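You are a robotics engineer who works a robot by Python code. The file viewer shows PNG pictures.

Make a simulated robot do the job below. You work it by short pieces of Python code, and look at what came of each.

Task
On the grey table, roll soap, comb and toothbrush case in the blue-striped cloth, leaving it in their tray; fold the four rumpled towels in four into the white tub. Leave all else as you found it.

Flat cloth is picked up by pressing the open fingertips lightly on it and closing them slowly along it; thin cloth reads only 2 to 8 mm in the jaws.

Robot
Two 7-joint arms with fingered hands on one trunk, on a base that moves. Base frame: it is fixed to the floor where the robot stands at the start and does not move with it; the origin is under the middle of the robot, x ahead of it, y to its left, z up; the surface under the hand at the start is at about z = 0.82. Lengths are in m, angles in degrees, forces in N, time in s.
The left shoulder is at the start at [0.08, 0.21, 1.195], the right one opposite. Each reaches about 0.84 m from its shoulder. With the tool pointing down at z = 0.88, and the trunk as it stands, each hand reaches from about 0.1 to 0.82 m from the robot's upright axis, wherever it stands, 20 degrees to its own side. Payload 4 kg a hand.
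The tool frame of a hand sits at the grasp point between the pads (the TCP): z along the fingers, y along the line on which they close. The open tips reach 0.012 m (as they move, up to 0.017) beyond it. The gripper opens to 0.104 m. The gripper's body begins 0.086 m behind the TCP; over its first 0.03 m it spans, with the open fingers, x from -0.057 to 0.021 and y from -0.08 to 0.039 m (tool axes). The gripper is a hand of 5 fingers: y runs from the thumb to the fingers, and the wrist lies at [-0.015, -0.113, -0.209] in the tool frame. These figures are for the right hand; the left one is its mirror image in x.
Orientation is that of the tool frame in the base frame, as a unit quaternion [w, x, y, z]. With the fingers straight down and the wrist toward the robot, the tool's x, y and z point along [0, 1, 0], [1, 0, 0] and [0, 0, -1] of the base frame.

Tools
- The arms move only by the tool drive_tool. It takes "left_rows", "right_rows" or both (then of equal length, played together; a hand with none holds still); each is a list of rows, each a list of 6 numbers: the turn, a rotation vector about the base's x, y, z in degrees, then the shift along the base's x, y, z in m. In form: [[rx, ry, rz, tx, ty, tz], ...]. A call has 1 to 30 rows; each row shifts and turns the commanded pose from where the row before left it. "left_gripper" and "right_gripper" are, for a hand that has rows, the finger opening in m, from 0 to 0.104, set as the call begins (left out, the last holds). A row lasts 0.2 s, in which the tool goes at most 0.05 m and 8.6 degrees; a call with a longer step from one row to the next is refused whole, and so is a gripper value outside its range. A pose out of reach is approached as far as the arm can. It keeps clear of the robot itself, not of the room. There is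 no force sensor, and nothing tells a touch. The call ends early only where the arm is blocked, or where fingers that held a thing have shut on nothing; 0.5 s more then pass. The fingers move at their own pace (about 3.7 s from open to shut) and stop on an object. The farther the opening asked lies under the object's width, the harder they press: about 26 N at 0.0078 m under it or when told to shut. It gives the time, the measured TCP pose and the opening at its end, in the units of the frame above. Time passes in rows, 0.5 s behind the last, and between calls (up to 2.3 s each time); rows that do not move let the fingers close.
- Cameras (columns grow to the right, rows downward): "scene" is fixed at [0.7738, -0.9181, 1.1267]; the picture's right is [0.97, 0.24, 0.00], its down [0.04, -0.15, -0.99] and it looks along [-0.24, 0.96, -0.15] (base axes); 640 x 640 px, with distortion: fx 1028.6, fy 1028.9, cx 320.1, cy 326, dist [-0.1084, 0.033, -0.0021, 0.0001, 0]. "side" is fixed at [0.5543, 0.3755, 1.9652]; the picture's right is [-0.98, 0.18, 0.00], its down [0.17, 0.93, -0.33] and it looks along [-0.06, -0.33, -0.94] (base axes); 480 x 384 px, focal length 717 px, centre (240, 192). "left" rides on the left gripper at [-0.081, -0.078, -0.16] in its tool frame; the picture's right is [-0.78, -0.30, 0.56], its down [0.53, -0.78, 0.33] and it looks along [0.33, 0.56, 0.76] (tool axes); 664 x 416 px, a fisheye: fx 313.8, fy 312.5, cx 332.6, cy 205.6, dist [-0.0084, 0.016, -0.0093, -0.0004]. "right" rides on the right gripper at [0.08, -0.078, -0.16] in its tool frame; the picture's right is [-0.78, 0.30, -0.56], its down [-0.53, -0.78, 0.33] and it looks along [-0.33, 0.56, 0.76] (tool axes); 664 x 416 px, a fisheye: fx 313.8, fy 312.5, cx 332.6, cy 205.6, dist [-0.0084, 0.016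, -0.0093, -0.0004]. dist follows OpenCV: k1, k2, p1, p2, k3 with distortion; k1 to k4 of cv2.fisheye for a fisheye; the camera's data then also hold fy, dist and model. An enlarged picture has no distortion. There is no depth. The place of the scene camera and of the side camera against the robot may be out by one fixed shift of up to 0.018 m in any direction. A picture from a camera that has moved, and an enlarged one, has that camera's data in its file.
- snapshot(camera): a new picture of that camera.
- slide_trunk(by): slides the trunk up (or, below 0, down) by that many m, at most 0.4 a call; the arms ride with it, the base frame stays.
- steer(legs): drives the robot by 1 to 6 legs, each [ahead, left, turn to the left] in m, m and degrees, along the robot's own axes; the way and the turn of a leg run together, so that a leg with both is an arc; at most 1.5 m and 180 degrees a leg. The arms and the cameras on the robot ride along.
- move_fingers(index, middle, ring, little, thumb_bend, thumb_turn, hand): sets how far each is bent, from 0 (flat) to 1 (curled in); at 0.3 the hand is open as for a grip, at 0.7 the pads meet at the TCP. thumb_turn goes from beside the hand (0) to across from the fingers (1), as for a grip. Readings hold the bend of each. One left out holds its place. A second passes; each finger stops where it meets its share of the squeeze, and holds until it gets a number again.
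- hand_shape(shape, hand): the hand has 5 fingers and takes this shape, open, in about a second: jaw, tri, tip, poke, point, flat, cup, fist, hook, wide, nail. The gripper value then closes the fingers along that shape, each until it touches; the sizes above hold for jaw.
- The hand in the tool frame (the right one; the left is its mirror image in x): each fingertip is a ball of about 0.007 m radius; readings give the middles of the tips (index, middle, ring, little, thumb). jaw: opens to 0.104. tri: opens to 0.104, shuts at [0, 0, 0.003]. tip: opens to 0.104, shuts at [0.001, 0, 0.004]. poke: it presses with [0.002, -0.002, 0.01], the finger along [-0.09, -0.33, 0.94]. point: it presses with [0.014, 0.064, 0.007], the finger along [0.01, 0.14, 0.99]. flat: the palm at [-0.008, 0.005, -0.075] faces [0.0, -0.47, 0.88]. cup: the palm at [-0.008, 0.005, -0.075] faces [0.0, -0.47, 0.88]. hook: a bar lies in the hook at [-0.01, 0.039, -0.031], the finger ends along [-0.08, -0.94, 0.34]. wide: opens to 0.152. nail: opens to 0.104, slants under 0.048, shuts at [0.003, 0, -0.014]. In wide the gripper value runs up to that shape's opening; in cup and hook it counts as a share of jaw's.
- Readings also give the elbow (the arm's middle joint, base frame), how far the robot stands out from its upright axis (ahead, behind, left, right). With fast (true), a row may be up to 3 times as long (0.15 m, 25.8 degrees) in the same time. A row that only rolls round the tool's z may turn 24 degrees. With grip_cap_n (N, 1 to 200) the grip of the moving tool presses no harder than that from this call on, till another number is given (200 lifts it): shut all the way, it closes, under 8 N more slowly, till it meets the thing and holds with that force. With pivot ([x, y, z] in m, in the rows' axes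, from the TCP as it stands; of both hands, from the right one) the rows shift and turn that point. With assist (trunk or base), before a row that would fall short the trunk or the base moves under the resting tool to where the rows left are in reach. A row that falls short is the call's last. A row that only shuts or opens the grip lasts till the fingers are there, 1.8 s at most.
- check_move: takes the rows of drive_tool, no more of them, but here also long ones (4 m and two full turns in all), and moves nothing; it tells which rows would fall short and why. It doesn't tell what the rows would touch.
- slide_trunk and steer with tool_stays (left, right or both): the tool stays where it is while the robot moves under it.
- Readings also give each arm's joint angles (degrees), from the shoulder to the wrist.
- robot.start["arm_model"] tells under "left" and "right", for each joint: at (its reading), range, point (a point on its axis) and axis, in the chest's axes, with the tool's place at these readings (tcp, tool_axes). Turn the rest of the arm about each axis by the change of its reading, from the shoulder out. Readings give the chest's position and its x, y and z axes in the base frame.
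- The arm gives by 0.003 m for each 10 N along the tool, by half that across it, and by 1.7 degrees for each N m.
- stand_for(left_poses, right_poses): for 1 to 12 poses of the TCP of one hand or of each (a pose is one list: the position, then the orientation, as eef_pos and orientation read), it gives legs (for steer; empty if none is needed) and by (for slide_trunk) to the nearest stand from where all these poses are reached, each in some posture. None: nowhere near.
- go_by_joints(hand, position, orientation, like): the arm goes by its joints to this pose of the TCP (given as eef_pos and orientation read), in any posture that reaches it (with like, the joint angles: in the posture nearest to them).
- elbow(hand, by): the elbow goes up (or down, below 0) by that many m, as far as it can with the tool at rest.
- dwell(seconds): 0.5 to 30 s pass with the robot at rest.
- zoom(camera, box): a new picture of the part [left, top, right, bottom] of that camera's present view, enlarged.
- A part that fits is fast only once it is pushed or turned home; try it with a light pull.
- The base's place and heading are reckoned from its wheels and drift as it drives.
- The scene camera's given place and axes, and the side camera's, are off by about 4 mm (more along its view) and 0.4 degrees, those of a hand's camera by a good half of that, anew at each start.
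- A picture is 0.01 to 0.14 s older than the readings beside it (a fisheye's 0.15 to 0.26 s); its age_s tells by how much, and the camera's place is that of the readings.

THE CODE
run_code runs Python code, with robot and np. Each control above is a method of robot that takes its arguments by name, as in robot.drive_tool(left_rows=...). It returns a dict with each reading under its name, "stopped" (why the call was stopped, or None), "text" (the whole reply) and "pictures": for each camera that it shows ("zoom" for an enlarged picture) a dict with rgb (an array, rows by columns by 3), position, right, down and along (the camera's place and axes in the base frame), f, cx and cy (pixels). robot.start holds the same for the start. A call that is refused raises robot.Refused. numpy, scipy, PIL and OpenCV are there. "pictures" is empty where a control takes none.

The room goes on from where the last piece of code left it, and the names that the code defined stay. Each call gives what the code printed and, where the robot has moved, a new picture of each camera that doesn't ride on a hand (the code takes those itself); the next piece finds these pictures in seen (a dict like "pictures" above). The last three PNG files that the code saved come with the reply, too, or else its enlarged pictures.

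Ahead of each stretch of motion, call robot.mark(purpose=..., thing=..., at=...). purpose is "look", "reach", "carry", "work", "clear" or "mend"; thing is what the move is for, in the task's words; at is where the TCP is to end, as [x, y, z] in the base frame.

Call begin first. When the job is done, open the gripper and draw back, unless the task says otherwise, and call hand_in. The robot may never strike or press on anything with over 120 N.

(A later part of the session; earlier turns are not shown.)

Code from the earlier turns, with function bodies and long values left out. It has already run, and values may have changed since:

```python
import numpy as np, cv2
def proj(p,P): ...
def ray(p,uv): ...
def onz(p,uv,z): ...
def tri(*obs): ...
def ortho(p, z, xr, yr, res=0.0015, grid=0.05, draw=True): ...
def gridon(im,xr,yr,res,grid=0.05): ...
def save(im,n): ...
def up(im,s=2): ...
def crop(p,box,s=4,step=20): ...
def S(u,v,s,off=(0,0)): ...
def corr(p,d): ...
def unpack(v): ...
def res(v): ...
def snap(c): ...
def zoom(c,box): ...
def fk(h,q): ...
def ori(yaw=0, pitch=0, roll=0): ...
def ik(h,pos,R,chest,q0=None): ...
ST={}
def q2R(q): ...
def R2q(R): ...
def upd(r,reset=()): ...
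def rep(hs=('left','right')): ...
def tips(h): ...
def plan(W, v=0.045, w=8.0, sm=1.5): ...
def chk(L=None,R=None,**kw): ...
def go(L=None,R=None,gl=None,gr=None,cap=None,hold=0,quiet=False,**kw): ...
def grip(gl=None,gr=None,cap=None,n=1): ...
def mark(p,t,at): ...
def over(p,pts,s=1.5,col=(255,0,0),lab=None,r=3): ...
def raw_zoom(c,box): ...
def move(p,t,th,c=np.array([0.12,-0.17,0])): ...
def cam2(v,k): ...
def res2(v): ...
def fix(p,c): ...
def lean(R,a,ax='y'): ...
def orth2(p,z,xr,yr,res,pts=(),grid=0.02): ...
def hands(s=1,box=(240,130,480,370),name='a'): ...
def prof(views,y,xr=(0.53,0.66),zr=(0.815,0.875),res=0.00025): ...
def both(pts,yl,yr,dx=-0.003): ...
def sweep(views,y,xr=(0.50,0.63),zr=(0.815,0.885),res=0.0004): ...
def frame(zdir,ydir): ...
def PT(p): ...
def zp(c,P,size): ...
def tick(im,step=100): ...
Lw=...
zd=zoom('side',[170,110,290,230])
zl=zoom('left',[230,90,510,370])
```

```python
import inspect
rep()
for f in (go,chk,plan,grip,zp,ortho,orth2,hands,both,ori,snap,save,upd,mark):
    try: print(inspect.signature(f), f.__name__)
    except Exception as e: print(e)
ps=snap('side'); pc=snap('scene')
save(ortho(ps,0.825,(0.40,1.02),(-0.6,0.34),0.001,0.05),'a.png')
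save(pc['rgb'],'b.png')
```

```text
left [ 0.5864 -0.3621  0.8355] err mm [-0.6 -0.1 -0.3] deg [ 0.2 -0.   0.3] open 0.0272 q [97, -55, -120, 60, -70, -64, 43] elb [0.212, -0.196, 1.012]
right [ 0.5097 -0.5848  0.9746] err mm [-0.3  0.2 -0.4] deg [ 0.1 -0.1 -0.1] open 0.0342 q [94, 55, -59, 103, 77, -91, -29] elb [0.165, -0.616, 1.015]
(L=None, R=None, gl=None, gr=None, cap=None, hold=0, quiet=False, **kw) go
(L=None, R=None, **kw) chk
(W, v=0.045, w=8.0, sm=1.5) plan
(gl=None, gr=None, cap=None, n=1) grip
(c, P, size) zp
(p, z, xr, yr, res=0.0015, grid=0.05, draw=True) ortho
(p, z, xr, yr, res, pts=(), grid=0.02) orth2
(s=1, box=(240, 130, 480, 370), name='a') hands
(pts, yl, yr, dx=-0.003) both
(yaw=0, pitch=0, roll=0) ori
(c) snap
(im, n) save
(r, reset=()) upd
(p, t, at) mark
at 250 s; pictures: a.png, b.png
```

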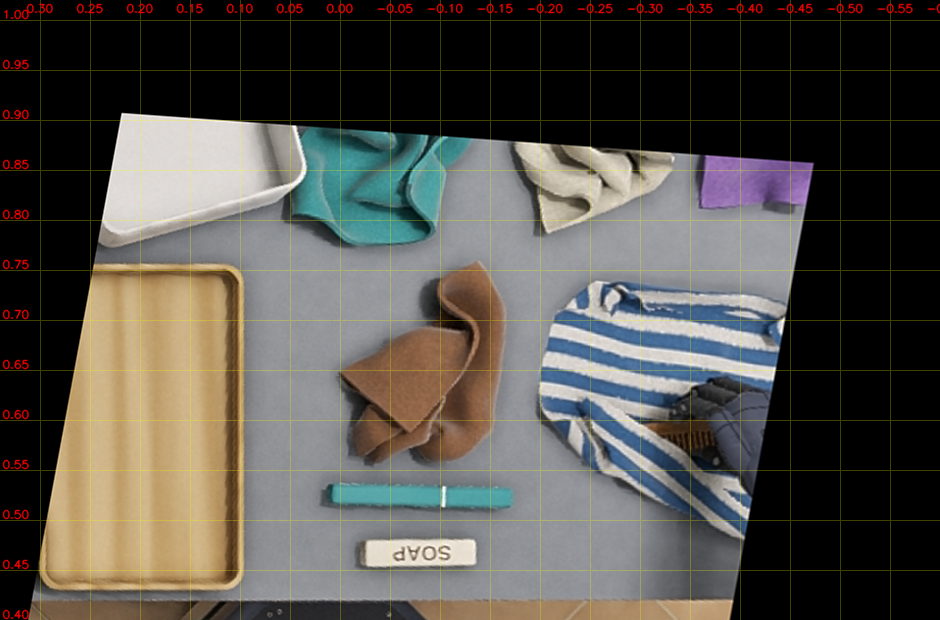

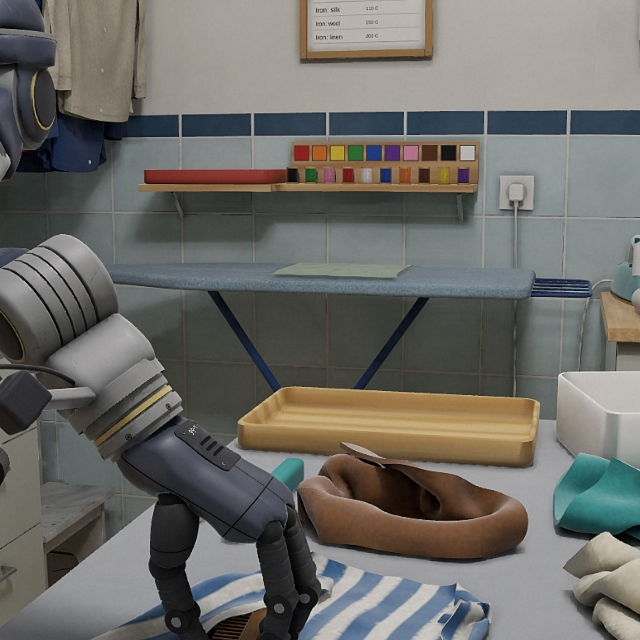

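```python
mark('carry','comb',[0.474,-0.093,0.86])
go(L=[((0.587,-0.372,0.875),None),((0.56,-0.33,0.905),None),((0.478,-0.11,0.895),ori(-3,1)),((0.474,-0.093,0.866),None)],v=0.035)
ps=snap('side')
save(orth2(ps,0.855,(0.42,0.60),(-0.2,0.05),0.0003),'a.png')
pl=snap('left'); save(up(pl['rgb'],1.5) if False else pl['rgb'],'b.png')
save(zp('scene',(0.49,-0.08,0.85),0.16)['rgb'],'c.png')
```

```text
left [ 0.4731 -0.0928  0.8662] err mm [-0.9  0.2  0.2] deg [ 0.2 -0.1  0.2] open 0.0266 q [46, -23, -69, 128, -29, -79, 7] elb [0.099, -0.033, 0.921]
Traceback (most recent call last):
  File "code89", line 6, in <module>
    save(zp('scene',(0.49,-0.08,0.85),0.16)['rgb'],'c.png')
         ~~^^^^^^^^^^^^^^^^^^^^^^^^^^^^^^^^
  File "code53", line 4, in zp
    x=min(max(u[0],h),W-h); y=min(max(u[1],h),H-h); return zoom(c,[x-h,y-h,x+h,y+h])
                                                           ~~~~^^^^^^^^^^^^^^^^^^^^^
  File "code8", line 10, in zoom
    def zoom(c,box): return fix(robot.zoom(camera=c,box=[int(b) for b in box])['pictures']['zoom'],c)
                                ~~~~~~~~~~^^^^^^^^^^^^^^^^^^^^^^^^^^^^^^^^^^^^
Refused: the box must be [left, top, right, bottom]
at 253 s; pictures: scene, side, a.png, b.png
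```

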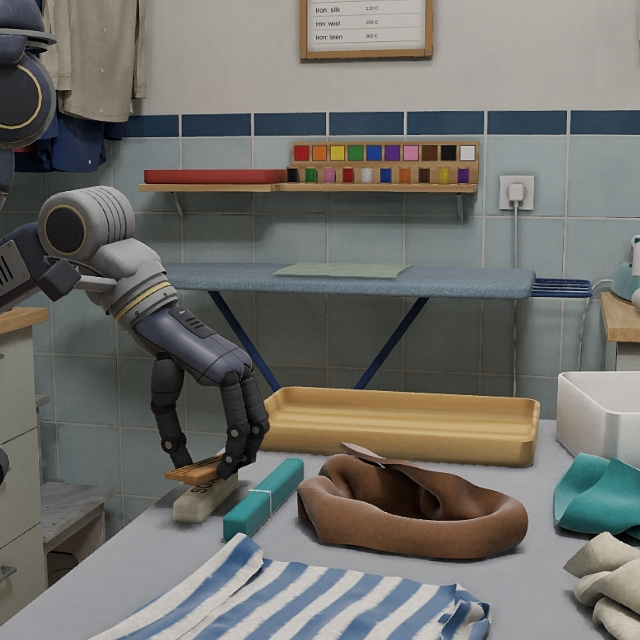

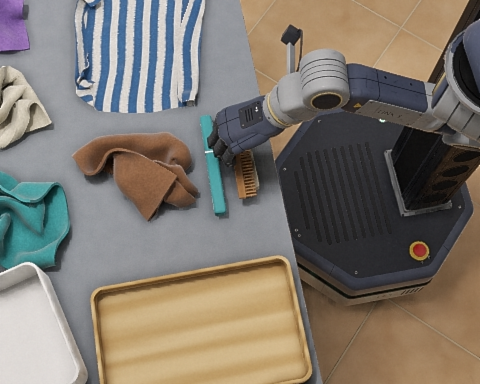

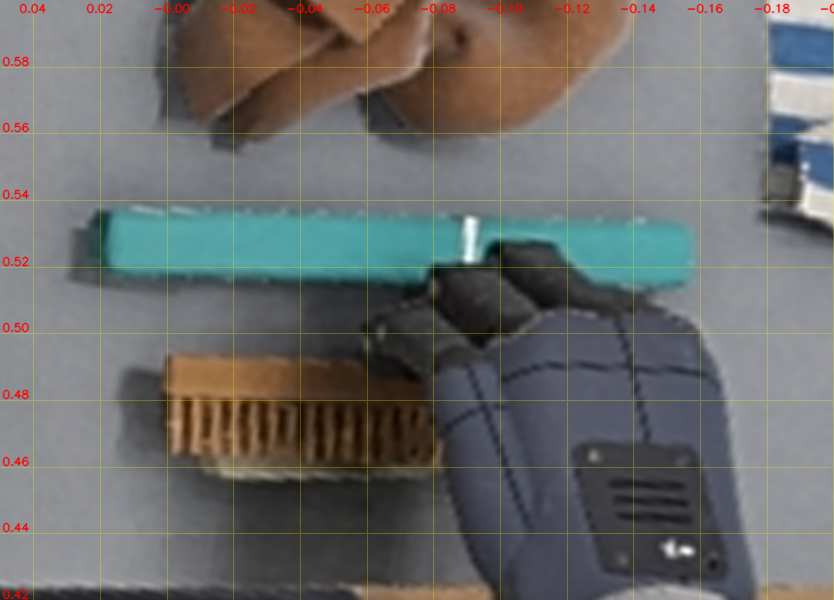

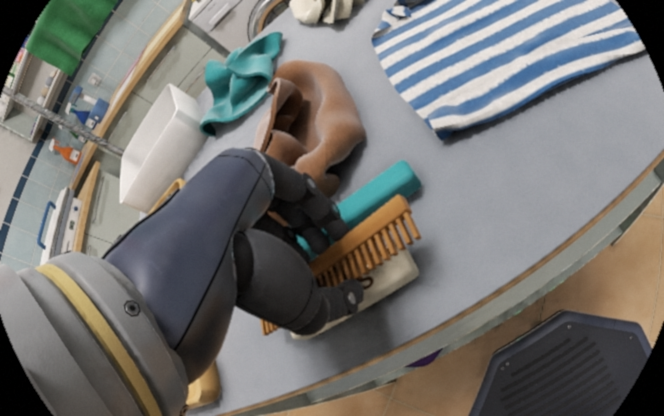

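```python
z=zp('scene',(0.49,-0.08,0.85),120)
pts=[(0.456,-0.127,0.84),(0.482,-0.127,0.84),(0.463,-0.147,0.857),(0.493,-0.147,0.857)]
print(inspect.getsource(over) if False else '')
save(over(z,pts,1),'a.png')
```

```text
at 253 s; pictures: a.png
```

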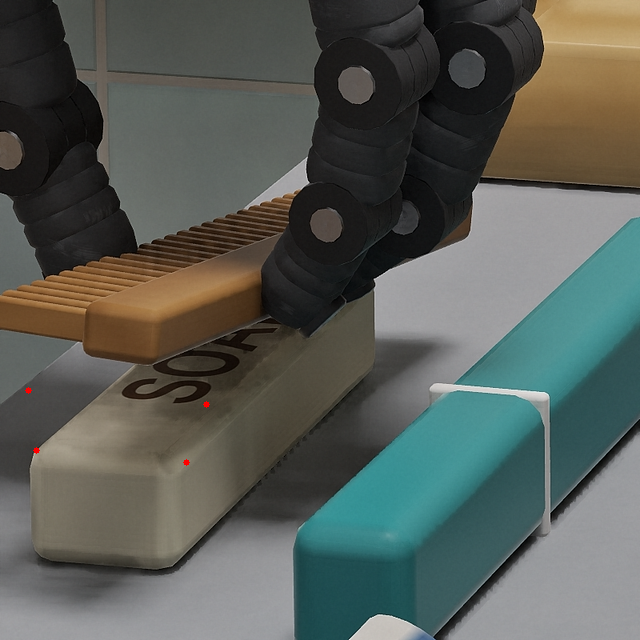

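```python
def ony(p,uv,y):
    d=ray(p,uv); 
    if isinstance(d,tuple): o,d=d
    else: o=np.array(p['position'])
    t=(y-o[1])/d[1]; return o+t*d
for uv in [(158,322),(155,360),(85,350),(-5,300)]:
    print(uv,ony(z,uv,-0.146).round(4))
for uv in [(470,205),(470,232)]: print(uv,ony(z,uv,0.0).round(4))
print(tips('left'))
```

```text
(158, 322) [ 0.4847 -0.146   0.8695]
(155, 360) [ 0.4841 -0.146   0.8632]
(85, 350) [ 0.4723 -0.146   0.864 ]
(-5, 300) [ 0.4573 -0.146   0.8711]
(470, 205) [0.4907 0.     0.8479]
(470, 232) [0.4907 0.     0.8428]
[[ 0.49214364 -0.09991288  0.86316081]
 [ 0.49359277 -0.08275885  0.86202969]
 [ 0.49085165 -0.06722332  0.86631264]
 [ 0.49223029 -0.05211385  0.87897807]
 [ 0.45291134 -0.09151597  0.86230136]]
at 253 s; pictures: none, as the robot has not moved
```

```python
mark('carry','comb',[0.469,-0.093,0.8505])
go(L=[((0.469,-0.093,0.8505),ori(-0.5,1))],v=0.008,hold=1)
mark('clear','comb',[0.469,-0.10,0.90])
grip(gl=0.042,n=2)
go(L=[((0.469,-0.093,0.875),None),((0.475,-0.12,0.93),None)],v=0.03)
save(zp('scene',(0.49,-0.08,0.85),140)['rgb'],'a.png')
ps=snap('side')
save(ortho(ps,0.825,(0.40,0.82),(-0.5,0.05),0.0006,0.05),'b.png')
save(snap('right')['rgb'],'c.png')
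```

```text
left [ 0.469  -0.0926  0.854 ] err mm [-0.   0.4  3.5] deg [ 0.1 -0.5 -0.1] open 0.026 q [39, -24, -63, 127, -31, -75, 11] elb [0.085, -0.026, 0.925]
left [ 0.4681 -0.0932  0.8509] err mm [-0.9 -0.2  0.4] deg [ 0.  -0.1 -0.1] open 0.042 q [39, -24, -63, 126, -31, -75, 11] elb [0.084, -0.027, 0.925]
left [ 0.4741 -0.1199  0.9298] err mm [-0.9  0.1 -0.2] deg [0.2 0.  0. ] open 0.042 q [74, -28, -107, 129, -42, -94, 6] elb [0.142, -0.083, 0.927]
at 257 s; pictures: scene, side, a.png, b.png, c.png
```

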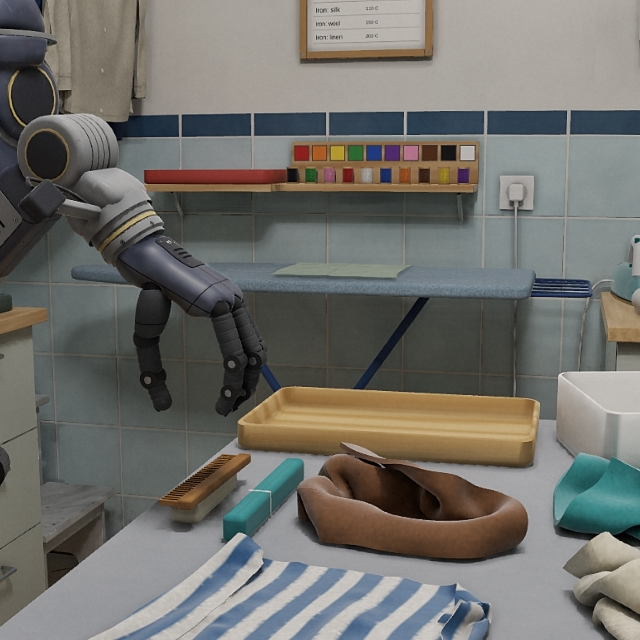

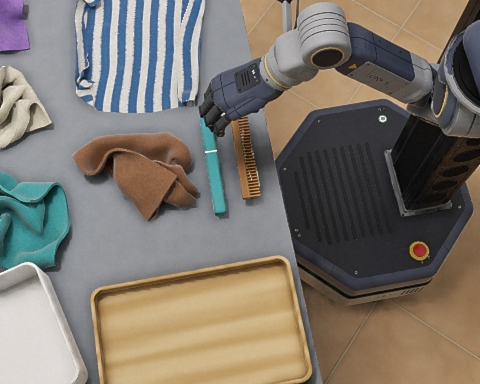

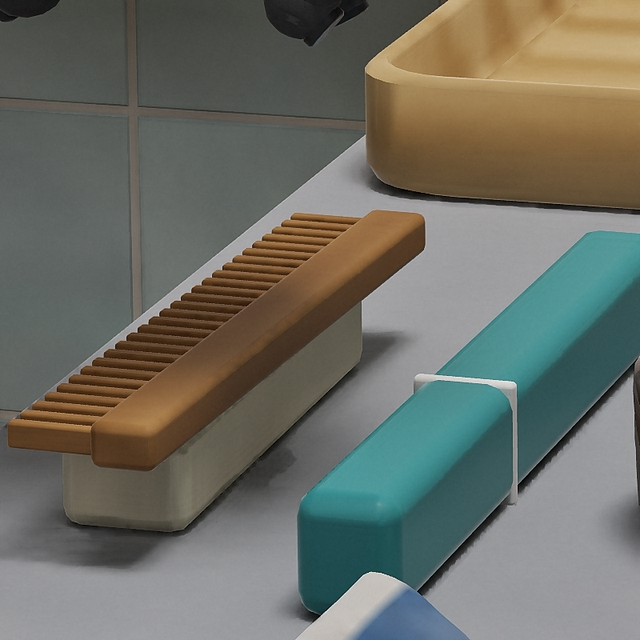

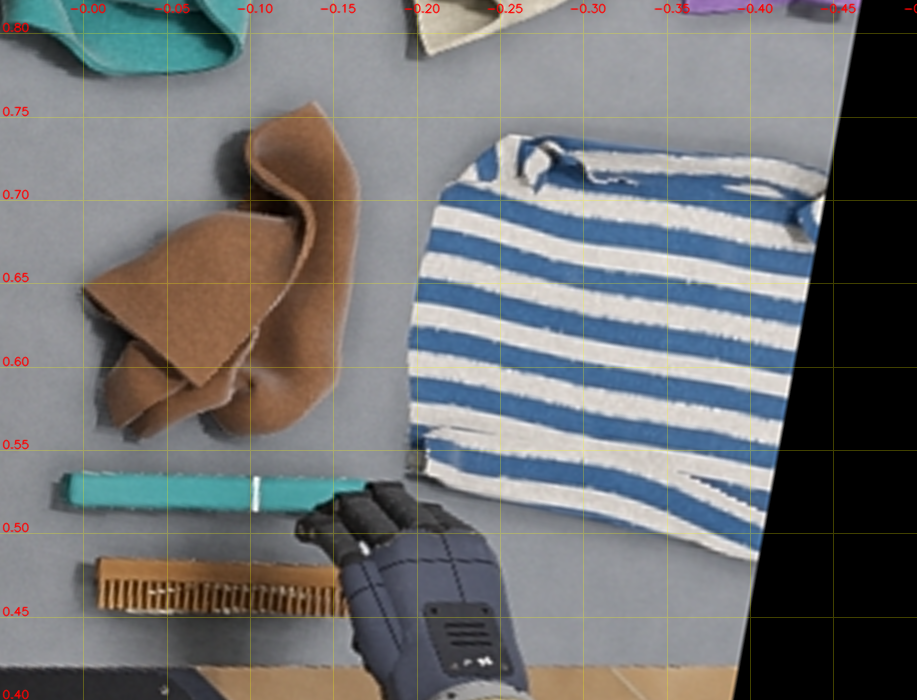

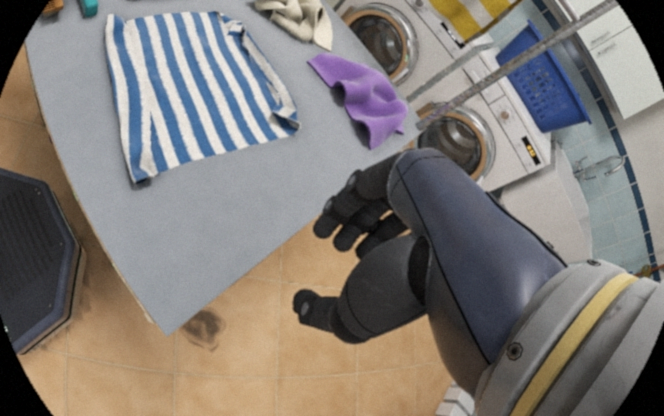

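```python
zr=zp('right',(0.61,-0.33,0.825),230)
save(zr['rgb'],'a.png')
save(ortho(zr,0.825,(0.42,0.80),(-0.52,-0.14),0.0005,0.02),'b.png')
zl=snap('left'); save(zl['rgb'],'c.png')
```

```text
at 257 s; pictures: a.png, b.png, c.png
```

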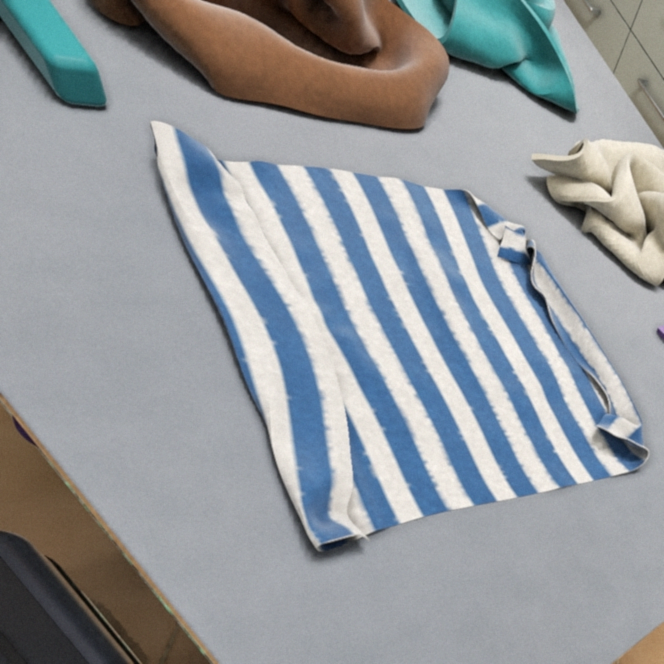

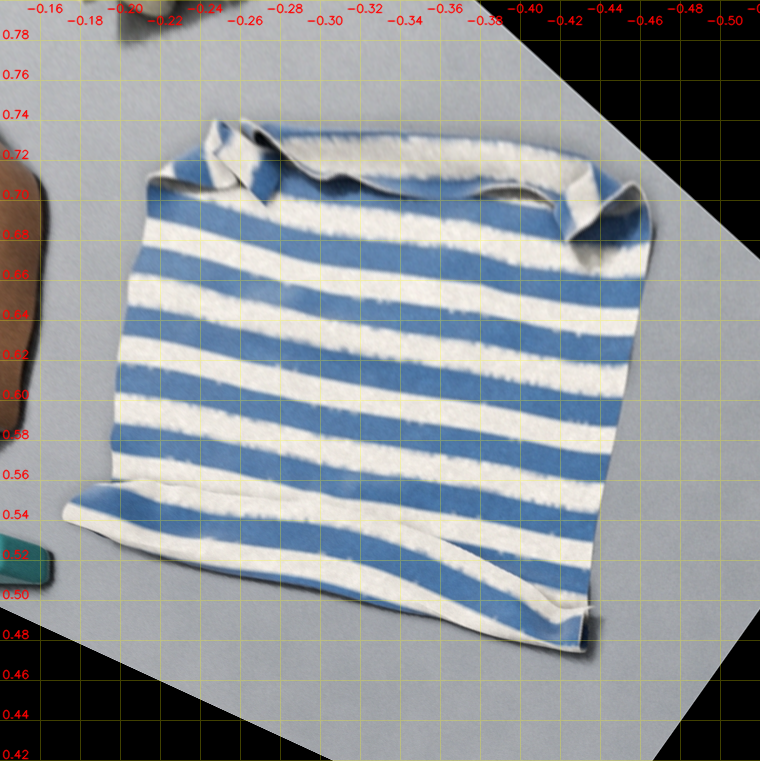

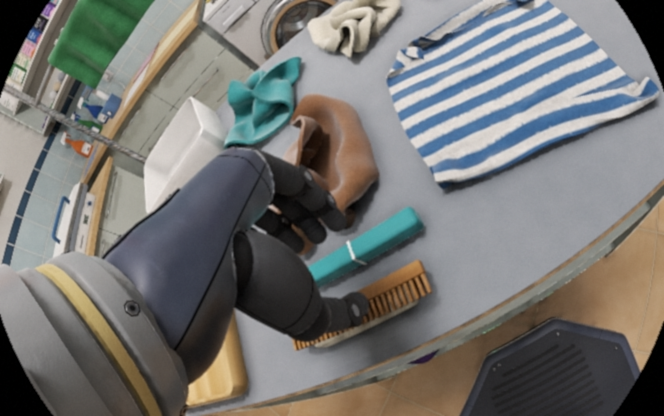

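```python
from PIL import Image
def tile(ims,n=2,s=480):
    import cv2
    ims=[cv2.resize(np.ascontiguousarray(i),(s,int(s*i.shape[0]/i.shape[1]))) for i in ims]
    H=max(i.shape[0] for i in ims)
    ims=[np.pad(i,((0,H-i.shape[0]),(0,0),(0,0))) for i in ims]
    while len(ims)%n: ims.append(np.zeros_like(ims[0]))
    return np.vstack([np.hstack(ims[k:k+n]) for k in range(0,len(ims),n)])
A=(0.715,-0.255,0.83); B=(0.69,-0.435,0.83)
za=[zp('scene',A,130),zp('side',A,64),zp('right',A,70),zp('left',A,70)]
zb=[zp('right',B,70),zp('left',B,70),zp('side',B,64)]
save(tile([tick(q['rgb']) for q in za],2,600),'a.png')
save(tile([tick(q['rgb']) for q in zb],2,600),'b.png')
print([q['rgb'].shape for q in za+zb])
```

```text
[(640, 640, 3), (384, 480, 3), (664, 664, 3), (664, 664, 3), (664, 664, 3), (664, 664, 3), (384, 480, 3)]
at 257 s; pictures: a.png, b.png
```

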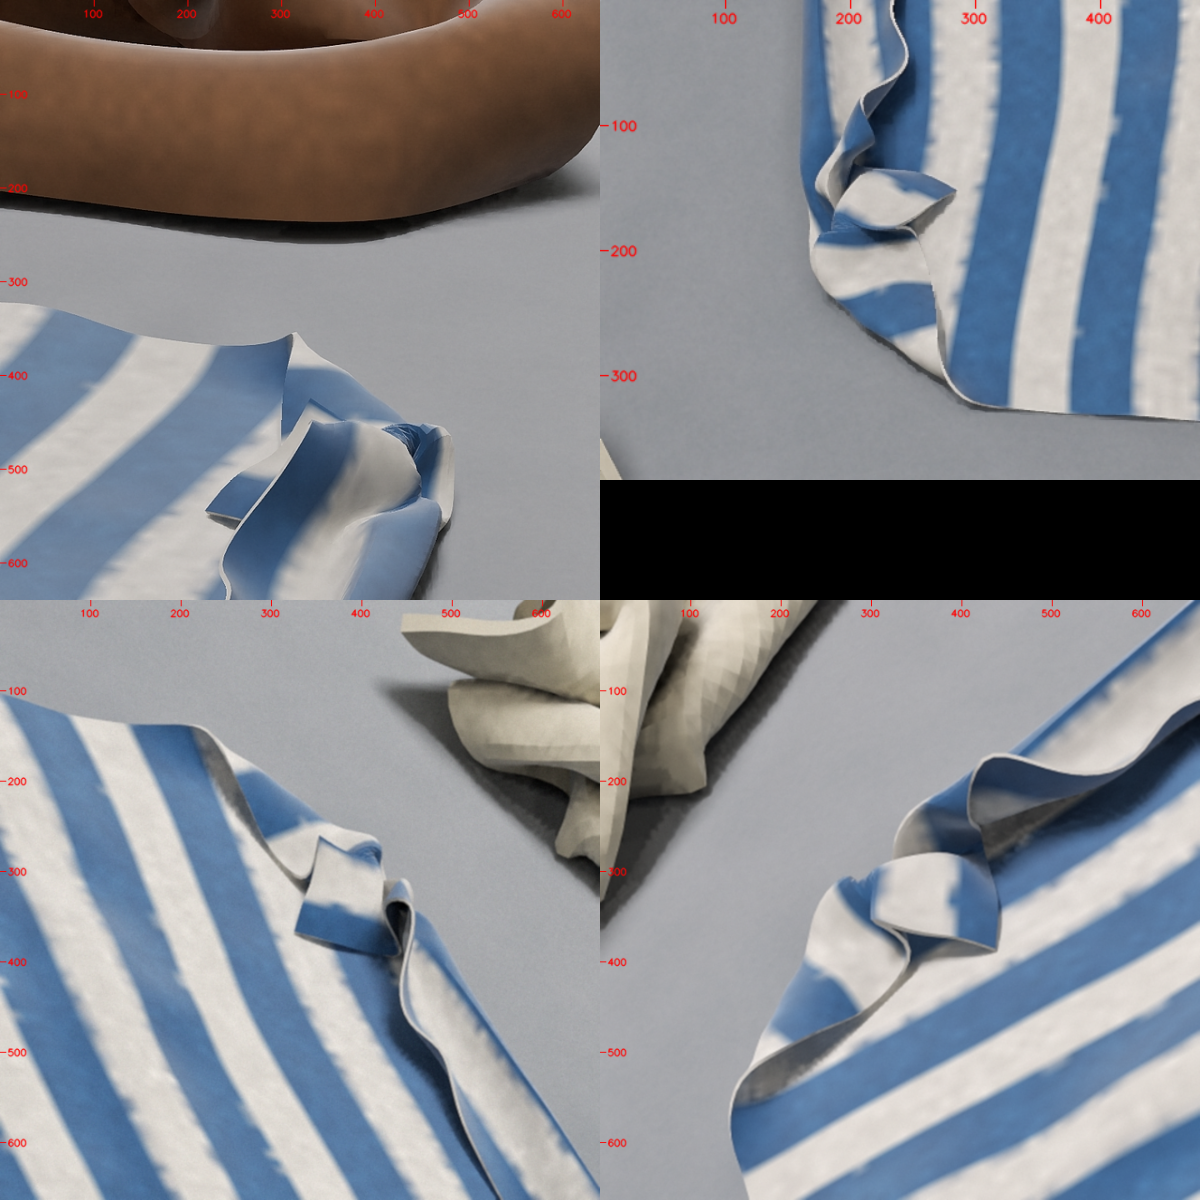

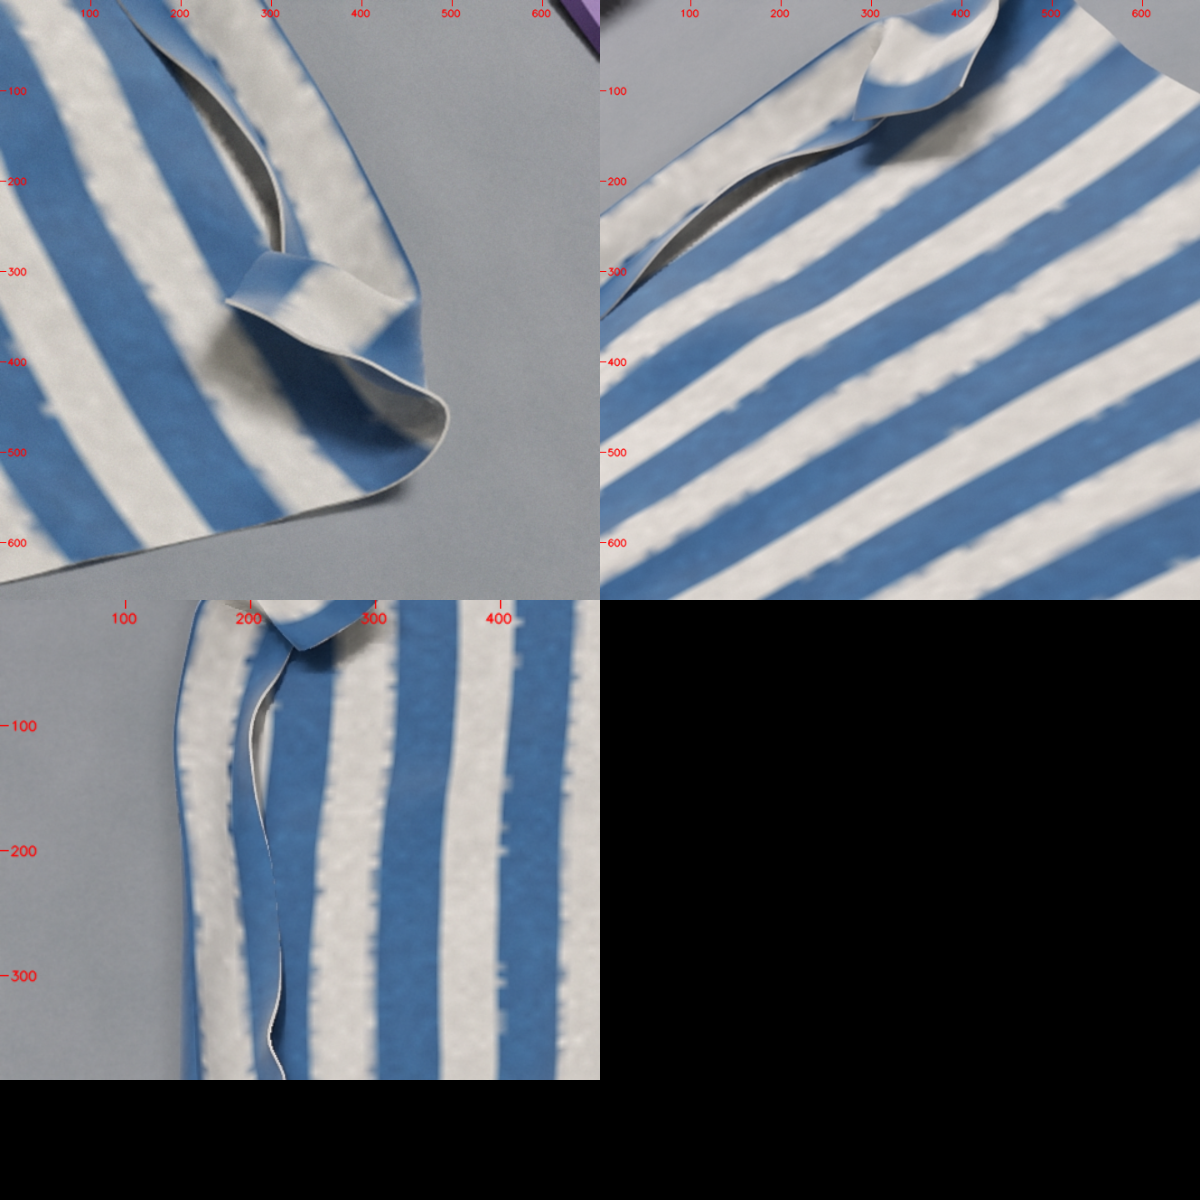

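```python
k=664/600
print('tabA tip',tri((za[0],(222,546)),(za[1],(284,152)),(za[2],(327,371)),(za[3],(440,388))))
print('tabA root',tri((za[0],(445,455)),(za[1],(178,190)),(za[2],(415,280)),(za[3],(290,310))))
print('A side fold',tri((za[0],(313,355)),(za[2],(222,140)),(za[3],(150,550))))
print('tabB tip',tri((zb[0],(251,331)),(zb[1],(281,133)),(zb[2],(241,40))))
print(chk(L=[((0.56,-0.15,0.96),ori(-30,2)),((0.70,-0.245,0.92),ori(-75,2.5)),((0.722,-0.262,0.84),ori(-75,2.5))],R=[((0.6,-0.5,0.95),ori(50,2)),((0.70,-0.43,0.91),ori(70,2.5)),((0.705,-0.425,0.84),ori(70,2.5))]))
print(ST['left'].keys() if isinstance(ST.get('left'),dict) else ST.keys())
```

```text
tabA tip (array([ 0.70235542, -0.27015676,  0.8207003 ]), [0.0008, 0.0022, 0.0016, 0.0012])
tabA root (array([ 0.73227221, -0.25824904,  0.83140113]), [0.0014, 0.002, 0.0018, 0.0014])
A side fold (array([ 0.70943614, -0.21636553,  0.82735681]), [0.0007, 0.0003, 0.0006])
tabB tip (array([ 0.68901847, -0.4223507 ,  0.82706944]), [0.0085, 0.0053, 0.0039])
13 rows: left hand would fall short: row 7, 8, 9, 10, 11 (row 7: joint 1, 2 at its end (1 is at the shoulder); short by 0.031 m and 8.0 degrees; another posture of the arm reaches the last pose; with assist the robot looks for a place from which the rows are in reach)
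left fingertips at the last pose, as now bent (base frame): [[0.723, -0.291, 0.837], [0.739, -0.286, 0.837], [0.756, -0.282, 0.841], [0.77, -0.28, 0.853], [0.715, -0.234, 0.835]]
right fingertips at the last pose, as now bent (base frame): [[0.707, -0.4, 0.837], [0.723, -0.405, 0.837], [0.739, -0.41, 0.841], [0.754, -0.414, 0.854], [0.696, -0.448, 0.836]]
None
dict_keys(['stopped', 'text', 't', 'left_eef_pos', 'left_orientation', 'left_opening', 'left_shape', 'left_bend', 'left_fingertips', 'left_joint angles', 'left_elbow', 'right_eef_pos', 'right_orientation', 'right_opening', 'right_shape', 'right_bend', 'right_fingertips', 'right_joint angles', 'right_elbow', 'trunk travel left (down, up)', 'robot x, y, heading', 'stands out', 'chest position', 'chest axes', "left joints allow a turn about the tool's z of", "right joints allow a turn about the tool's z of", 'stopped in row 6 (right hand)'])
at 257 s; pictures: scene, side
```

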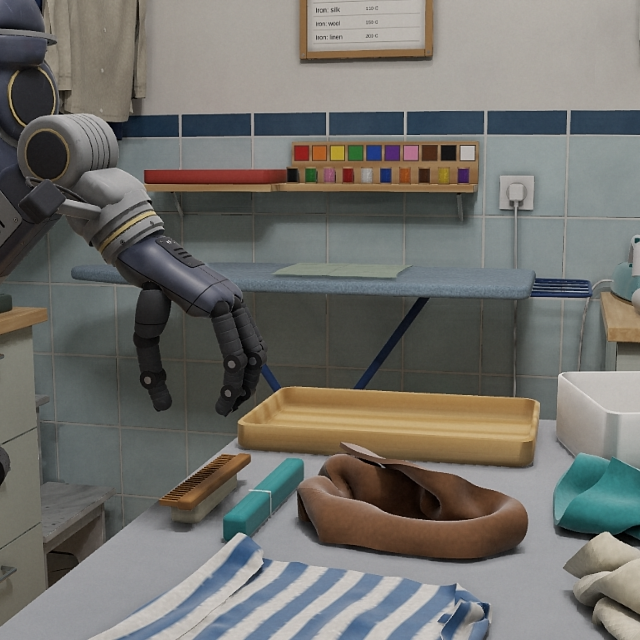

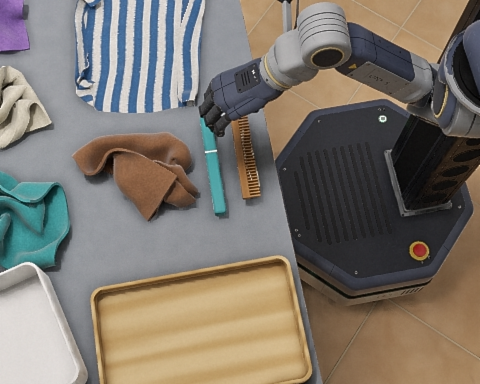

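```python
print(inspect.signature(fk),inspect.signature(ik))
ch=np.array(ST['chest position']); print(ch)
q0=np.array(ST['left_joint angles'],float)
tgt=np.array([0.70,-0.235,0.95]); Rt=ori(-72,2.5)
res=ik('left',tgt,Rt,ch,[40,40,-70,60,60,-50,-35]); print(res)
print(fk('left',q0,ch))
for j in robot.start['arm_model']['left']['joints'] if 'joints' in robot.start['arm_model']['left'] else []: print(j['range'])
```

```text
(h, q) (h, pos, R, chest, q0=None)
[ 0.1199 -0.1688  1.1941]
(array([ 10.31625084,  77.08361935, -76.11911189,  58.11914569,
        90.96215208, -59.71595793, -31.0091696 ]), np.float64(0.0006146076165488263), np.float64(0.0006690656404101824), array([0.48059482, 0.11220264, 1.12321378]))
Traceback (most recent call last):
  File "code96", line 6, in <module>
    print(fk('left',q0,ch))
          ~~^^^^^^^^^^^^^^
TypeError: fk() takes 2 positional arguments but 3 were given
at 257 s; pictures: none, as the robot has not moved
```

```python
print(fk('left',q0))
am=robot.start['arm_model']['left']; print(am.keys() if isinstance(am,dict) else type(am))
print(str(am)[:1500])
```

```text
(array([ 0.35255849,  0.04866781, -0.26275693]), array([[ 0.00715918,  0.99976291,  0.02136489],
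       [ 0.99997389, -0.0072087 ,  0.00195683],
       [ 0.00210178,  0.02134864, -0.99978612]]), [array([0.0773, 0.2097, 0.0703]), array([0.07748958, 0.20968309, 0.00029997]), array([ 0.06579416,  0.16890448, -0.07904397]), array([ 0.02143457,  0.08386354, -0.26694917]), array([ 0.08386415,  0.08668191, -0.19133294]), array([ 0.23477587,  0.06407968, -0.05603811]), array([ 0.27814285,  0.06380558, -0.11096425])])
dict_keys(['at', 'range', 'point', 'axis', 'slides', 'tcp', 'tool_axes'])
{'at': [93.86, 26.07, -68.77, 136.94, 36.52, -102.78, 3.29], 'range': [[-107.0, 107.0], [-66.0, 124.0], [-147.0, 147.0], [2.0, 147.0], [-164.0, 164.0], [-115.0, 115.0], [-172.0, 172.0]], 'point': [[0.0773, 0.2097, 0.0703], [0.0775, 0.2097, 0.0003], [0.075, 0.2492, -0.0805], [0.051, 0.3335, -0.2724], [0.0996, 0.3165, -0.1889], [0.2301, 0.3051, -0.0326], [0.2726, 0.3049, -0.0882]], 'axis': [[-0.0021, -0.0003, 1.0], [0.9977, 0.0673, 0.0021], [0.0277, -0.4387, 0.8982], [0.4186, -0.8109, -0.4089], [-0.64, 0.0561, -0.7663], [-0.0471, -0.9983, -0.0337], [-0.6063, 0.0018, 0.7952]], 'slides': [False, False, False, False, False, False, False], 'tcp': [0.3447, 0.2897, -0.2411], 'tool_axes': [[0.0015, 1.0, -0.0011], [1.0, -0.0015, 0.0056], [0.0056, -0.0011, -1.0]]}
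at 257 s; pictures: none, as the robot has not moved
```

```python
q1=res[0]
for s in np.linspace(0,1,9):
    p,R,J=fk('left',q0+(q1-q0)*s); print(round(s,2),(p+ch).round(3),R[:,2].round(2),'elb',(J[3]+ch).round(2))
```

```text
0.0 [ 0.472 -0.12   0.931] [ 0.02  0.   -1.  ] elb [ 0.14 -0.08  0.93]
0.12 [ 0.463 -0.158  0.865] [-0.01  0.12 -0.99] elb [ 0.15 -0.02  0.9 ]
0.25 [ 0.45  -0.165  0.798] [-0.05  0.22 -0.97] elb [0.18 0.05 0.89]
0.38 [ 0.45  -0.148  0.745] [-0.09  0.3  -0.95] elb [0.22 0.1  0.9 ]
0.5 [ 0.473 -0.124  0.718] [-0.11  0.35 -0.93] elb [0.28 0.14 0.92]
0.62 [ 0.52  -0.11   0.722] [-0.13  0.35 -0.93] elb [0.34 0.16 0.96]
0.75 [ 0.583 -0.121  0.76 ] [-0.11  0.29 -0.95] elb [0.4  0.16 1.  ]
0.88 [ 0.649 -0.164  0.836] [-0.06  0.16 -0.99] elb [0.45 0.14 1.06]
1.0 [ 0.7   -0.235  0.95 ] [ 0.01 -0.04 -1.  ] elb [0.48 0.11 1.12]
at 257 s; pictures: none, as the robot has not moved
```

```python
for mid in [((0.54,-0.06,0.93),ori(-45,2)),((0.56,-0.02,0.93),ori(-50,2)),((0.52,-0.08,0.92),ori(-70,2)),((0.58,0.03,0.93),ori(-60,2))]:
    print(mid[0]); chk(L=[mid,((0.68,-0.20,0.94),ori(-72,2.5)),((0.722,-0.262,0.84),ori(-72,2.5))])
```

```text
(0.54, -0.06, 0.93)
15 rows: left hand would fall short: row 6, 7, 8, 9, 10, 11 (row 6: joint 1 at its end (1 is at the shoulder); short by 0.01 m and 5.0 degrees; another posture of the arm reaches the last pose; with assist the robot looks for a place from which the rows are in reach)
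left fingertips at the last pose, as now bent (base frame): [[0.724, -0.291, 0.837], [0.74, -0.285, 0.837], [0.756, -0.28, 0.841], [0.771, -0.278, 0.853], [0.713, -0.234, 0.835]]
(0.56, -0.02, 0.93)
16 rows: left hand would fall short: row 5, 6, 7, 8, 11, 12, 15 (row 5: joint 1 at its end (1 is at the shoulder); short by 0.008 m and 3.0 degrees; another posture of the arm reaches the last pose; with assist the robot looks for a place from which the rows are in reach)
left fingertips at the last pose, as now bent (base frame): [[0.724, -0.29, 0.837], [0.741, -0.285, 0.837], [0.757, -0.28, 0.841], [0.771, -0.278, 0.853], [0.713, -0.234, 0.835]]
(0.52, -0.08, 0.92)
18 rows: left hand would fall short: row 8, 9, 10, 11, 12, 13, 14 (row 8: joint 1 at its end (1 is at the shoulder); short by 0.007 m and 7.0 degrees; another posture of the arm reaches the last pose; with assist the robot looks for a place from which the rows are in reach)
left fingertips at the last pose, as now bent (base frame): [[0.724, -0.291, 0.837], [0.74, -0.286, 0.837], [0.756, -0.28, 0.841], [0.771, -0.278, 0.853], [0.713, -0.235, 0.835]]
(0.58, 0.03, 0.93)
18 rows: left hand would fall short: row 5, 6, 7, 8, 9, 17, 18 (row 5: joint 1 at its end (1 is at the shoulder); short by 0.018 m and 6.0 degrees; another posture of the arm reaches the last pose; with assist the robot looks for a place from which the rows are in reach)
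left fingertips at the last pose, as now bent (base frame): [[0.724, -0.291, 0.837], [0.741, -0.285, 0.837], [0.757, -0.28, 0.841], [0.771, -0.278, 0.853], [0.713, -0.234, 0.835]]
at 257 s; pictures: scene, side
```

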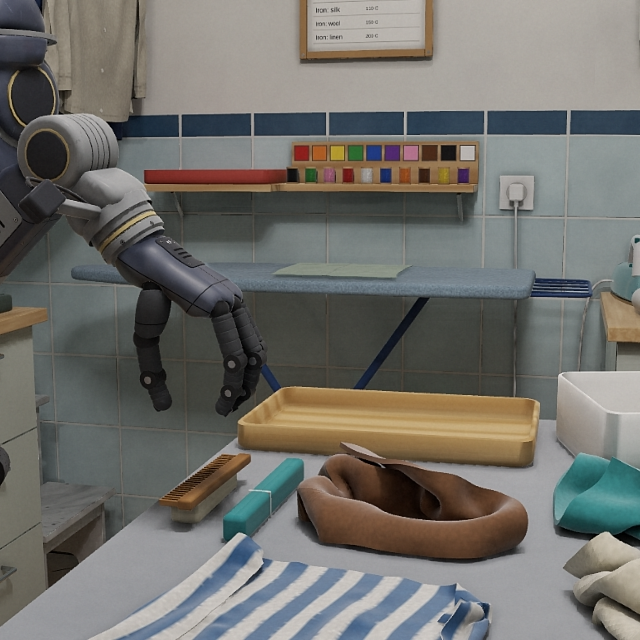

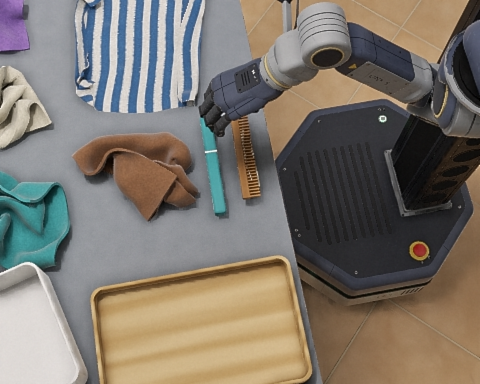

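```python
def jpath(h,qa,qb,n=9):
    return np.array([fk(h,np.array(qa)+(np.array(qb)-np.array(qa))*s)[0]+ch for s in np.linspace(0,1,n)])
for t,yw in [((0.52,-0.08,0.98),-40),((0.55,-0.10,0.98),-50),((0.52,-0.12,1.0),-50),((0.50,-0.05,0.97),-30),((0.56,-0.14,1.0),-60)]:
    for like in ([40,20,-70,120,30,-90,-10],[20,30,-80,110,40,-90,-20],[60,25,-100,120,40,-90,-10]):
        q,e1,e2,el=ik('left',np.array(t),ori(yw,2.5),ch,like)
        P=jpath('left',q0,q)
        print(t,yw,q.round(0),round(e1,4),'zmin',P[:,2].min().round(3),P[4].round(2),el.round(2))
```

```text
(0.52, -0.08, 0.98) -40 [  53.  106. -101.  125.   68.  -40.   46.] 0.0005 zmin 0.907 [ 0.53 -0.11  0.91] [0.35 0.28 1.28]
(0.52, -0.08, 0.98) -40 [  53.  106. -101.  125.   68.  -40.   46.] 0.0005 zmin 0.907 [ 0.53 -0.11  0.91] [0.35 0.28 1.28]
(0.52, -0.08, 0.98) -40 [  53.  106. -101.  125.   68.  -40.   46.] 0.0005 zmin 0.907 [ 0.53 -0.11  0.91] [0.35 0.28 1.28]
(0.55, -0.1, 0.98) -50 [  49.  101. -100.  115.   81.  -39.   23.] 0.0005 zmin 0.873 [ 0.51 -0.12  0.87] [0.38 0.28 1.25]
(0.55, -0.1, 0.98) -50 [  49.  101. -100.  115.   81.  -39.   23.] 0.0005 zmin 0.873 [ 0.51 -0.12  0.87] [0.38 0.28 1.25]
(0.55, -0.1, 0.98) -50 [  49.  101. -100.  115.   81.  -39.   23.] 0.0005 zmin 0.873 [ 0.51 -0.12  0.87] [0.38 0.28 1.25]
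(0.52, -0.12, 1.0) -50 [ 47. 106. -97. 121.  80. -40.  33.] 0.0005 zmin 0.895 [ 0.52 -0.12  0.89] [0.38 0.26 1.28]
(0.52, -0.12, 1.0) -50 [ 47. 106. -97. 121.  80. -40.  33.] 0.0005 zmin 0.895 [ 0.52 -0.12  0.89] [0.38 0.26 1.28]
(0.52, -0.12, 1.0) -50 [ 47. 106. -97. 121.  80. -40.  33.] 0.0005 zmin 0.895 [ 0.52 -0.12  0.89] [0.38 0.26 1.28]
(0.5, -0.05, 0.97) -30 [  58.  106. -104.  132.   56.  -44.   63.] 0.0005 zmin 0.925 [ 0.53 -0.1   0.93] [0.33 0.3  1.28]
(0.5, -0.05, 0.97) -30 [  58.  106. -104.  132.   56.  -44.   63.] 0.0005 zmin 0.925 [ 0.53 -0.1   0.93] [0.33 0.3  1.28]
(0.5, -0.05, 0.97) -30 [  58.  106. -104.  132.   56.  -44.   63.] 0.0005 zmin 0.925 [ 0.53 -0.1   0.93] [0.33 0.3  1.28]
(0.56, -0.14, 1.0) -60 [ 42.  99. -94. 108.  92. -44.   8.] 0.0006 zmin 0.852 [ 0.5  -0.13  0.85] [0.41 0.25 1.24]
(0.56, -0.14, 1.0) -60 [ 42.  99. -94. 108.  92. -44.   8.] 0.0006 zmin 0.852 [ 0.5  -0.13  0.85] [0.41 0.25 1.24]
(0.56, -0.14, 1.0) -60 [ 42.  99. -94. 108.  92. -44.   8.] 0.0006 zmin 0.852 [ 0.5  -0.13  0.85] [0.41 0.25 1.24]
at 257 s; pictures: none, as the robot has not moved
```

```python
from scipy.optimize import least_squares
from scipy.spatial.transform import Rotation as Rot
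def ik2(h,pos,R,seed,wq=0.0003,fix=None):
    rg=np.array(robot.start['arm_model'][h]['range']); c=np.array(ST['chest position']); A=np.array(ST['chest axes'])
    seed=np.clip(np.array(seed,float),rg[:,0]+1,rg[:,1]-1)
    def f(q):
        p,Rr,J=fk(h,q)
        e=np.r_[(p+c-pos)*10,Rot.from_matrix(Rr@R.T).as_rotvec()*2,(q-seed)*wq]
        if fix is not None: e=np.r_[e,(q[fix[0]]-fix[1])*0.01]
        return e
    s=least_squares(f,seed,bounds=(rg[:,0],rg[:,1]))
    return s.x,np.linalg.norm(s.fun[:3])/10,fk(h,s.x)[2][3]+c
for t,yw in [((0.52,-0.08,0.98),-30),((0.55,-0.10,0.98),-45),((0.52,-0.12,1.0),-40),((0.50,-0.05,0.97),-20),((0.56,-0.14,1.0),-50)]:
    for q2 in (15,30,45):
        q,e1,el=ik2('left',np.array(t),ori(yw,2.5),[50,q2,-90,120,40,-90,-10],fix=(1,q2))
        P=jpath('left',q0,q)
        print(t,yw,q.round(0),round(e1,4),'zmin',P[:,2].min().round(3),P[4].round(2),el.round(2))
```

```text
Traceback (most recent call last):
  File "code101", line 15, in <module>
    q,e1,el=ik2('left',np.array(t),ori(yw,2.5),[50,q2,-90,120,40,-90,-10],fix=(1,q2))
            ~~~^^^^^^^^^^^^^^^^^^^^^^^^^^^^^^^^^^^^^^^^^^^^^^^^^^^^^^^^^^^^^^^^^^^^^^
  File "code101", line 11, in ik2
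    s=least_squares(f,seed,bounds=(rg[:,0],rg[:,1]))
  File "code101", line 8, in f
    e=np.r_[(p+c-pos)*10,Rot.from_matrix(Rr@R.T).as_rotvec()*2,(q-seed)*wq]
                                            ^^^
AttributeError: 'scipy.spatial.transform._rotation.Rotation' object has no attribute 'T'
at 257 s; pictures: none, as the robot has not moved
```

```python
def ik2(h,pos,R,seed,wq=0.0003,fix=None,c=None):
    rg=np.array(robot.start['arm_model'][h]['range']); c=np.array(ST['chest position']) if c is None else np.array(c)
    Rm=R.as_matrix() if hasattr(R,'as_matrix') else R
    seed=np.clip(np.array(seed,float),rg[:,0]+1,rg[:,1]-1)
    def f(q):
        p,Rr,J=fk(h,q)
        e=np.r_[(p+c-pos)*10,Rot.from_matrix(Rr@Rm.T).as_rotvec()*2,(q-seed)*wq]
        if fix is not None: e=np.r_[e,(q[fix[0]]-fix[1])*0.01]
        return e
    s=least_squares(f,seed,bounds=(rg[:,0],rg[:,1]))
    return s.x,np.linalg.norm(s.fun[:3])/10,fk(h,s.x)[2][3]+c
for t,yw in [((0.52,-0.08,0.98),-30),((0.55,-0.10,0.98),-45),((0.52,-0.12,1.0),-40),((0.50,-0.05,0.97),-20),((0.56,-0.14,1.0),-50)]:
    for q2 in (15,30,45):
        q,e1,el=ik2('left',np.array(t),ori(yw,2.5),[50,q2,-90,120,40,-90,-10],fix=(1,q2))
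        P=jpath('left',q0,q)
        print(t,yw,q.round(0),round(e1,4),'zmin',P[:,2].min().round(3),P[4].round(2),el.round(2))
```

```text
(0.52, -0.08, 0.98) -30 [  -9.   22.   -3.  128.   13. -111.   -8.] 0.002 zmin 0.86 [ 0.45 -0.03  0.86] [0.29 0.03 0.91]
(0.52, -0.08, 0.98) -30 [  25.   30.  -42.  128.   27. -107.    8.] 0.0001 zmin 0.873 [ 0.46 -0.07  0.87] [0.32 0.11 0.93]
(0.52, -0.08, 0.98) -30 [ 43.  45. -65. 128.  39. -97.  24.] 0.0 zmin 0.885 [ 0.49 -0.08  0.89] [0.34 0.19 0.98]
(0.55, -0.1, 0.98) -45 [  -8.   28.   -1.  118.   24. -109.  -20.] 0.003 zmin 0.843 [ 0.46 -0.03  0.85] [0.32 0.03 0.92]
(0.55, -0.1, 0.98) -45 [   7.   31.  -19.  117.   31. -107.  -13.] 0.0002 zmin 0.846 [ 0.46 -0.05  0.85] [0.33 0.07 0.93]
(0.55, -0.1, 0.98) -45 [ 36.  45. -57. 117.  48. -92.   5.] 0.0 zmin 0.861 [ 0.49 -0.08  0.86] [0.35 0.18 0.97]
(0.52, -0.12, 1.0) -40 [ -15.   29.   -1.  124.   17. -114.  -11.] 0.0035 zmin 0.855 [ 0.45 -0.04  0.86] [0.32 0.01 0.92]
(0.52, -0.12, 1.0) -40 [  -4.   31.  -14.  124.   23. -114.   -5.] 0.0003 zmin 0.857 [ 0.46 -0.05  0.86] [0.34 0.04 0.93]
(0.52, -0.12, 1.0) -40 [  29.   45.  -53.  123.   42. -101.   17.] 0.0 zmin 0.872 [ 0.48 -0.08  0.88] [0.37 0.15 0.97]
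(0.5, -0.05, 0.97) -20 [   2.   17.  -13.  134.    9. -111.   -1.] 0.0006 zmin 0.871 [ 0.44 -0.04  0.87] [0.27 0.05 0.9 ]
(0.5, -0.05, 0.97) -20 [  43.   30.  -60.  134.   25. -105.   19.] 0.0 zmin 0.891 [ 0.47 -0.07  0.89] [0.29 0.15 0.93]
(0.5, -0.05, 0.97) -20 [ 53.  45. -75. 134.  34. -97.  33.] 0.0 zmin 0.899 [ 0.49 -0.07  0.9 ] [0.31 0.22 0.98]
(0.56, -0.14, 1.0) -50 [ -14.   34.   -1.  113.   24. -110.  -19.] 0.0042 zmin 0.838 [ 0.47 -0.04  0.84] [0.35 0.01 0.94]
(0.56, -0.14, 1.0) -50 [ -12.   36.   -3.  112.   25. -111.  -18.] 0.0012 zmin 0.837 [ 0.47 -0.04  0.84] [0.35 0.01 0.94]
(0.56, -0.14, 1.0) -50 [ 20.  45. -43. 111.  45. -98.   1.] 0.0 zmin 0.847 [ 0.48 -0.08  0.85] [0.38 0.12 0.97]
at 257 s; pictures: none, as the robot has not moved
```

```python
mark('reach','blue-striped cloth',[0.722,-0.262,0.83])
def gbj(h,pos,R,like):
    r=robot.go_by_joints(hand=h,position=[float(x) for x in pos],orientation=[float(x) for x in R2q(R)],like=[float(x) for x in like])
    upd(r,reset=(h,)); CMD_fix=None; rep(); return r
try:
    r=gbj('left',(0.53,-0.10,0.99),ori(-35,2.5),[45,55,-70,125,48,-90,28])
    print(r['text'][:300])
except robot.Refused as e: print('refused',e)
```

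```text
left [ 0.5301 -0.0997  0.9906] err mm [0. 0. 0.] deg [0. 0. 0.] open 0.042 q [44, 61, -73, 124, 51, -86, 32] elb [0.374, 0.236, 1.045]
right [ 0.5097 -0.5844  0.9748] err mm [-0.3  0.6 -0.2] deg [ 0.1 -0.1 -0.1] open 0.0342 q [94, 55, -59, 103, 77, -91, -29] elb [0.165, -0.616, 1.014]
t: 260.3
left_eef_pos: [0.5301, -0.0997, 0.9906]
left_orientation: [0.019, 0.886, 0.463, 0.009]
left_opening: 0.042
left_shape: jaw
left_bend: [0.54, 0.53, 0.54, 0.54, 0.55, 1.0]
left_fingertips: [[-0.0066, 0.0275, 0.0043], [0.0106, 0.0273, 0.0046], [0.0282, 0.0278, -0.0001], [0.0422, 0.031, -0.0124
at 260 s; pictures: scene, side
```

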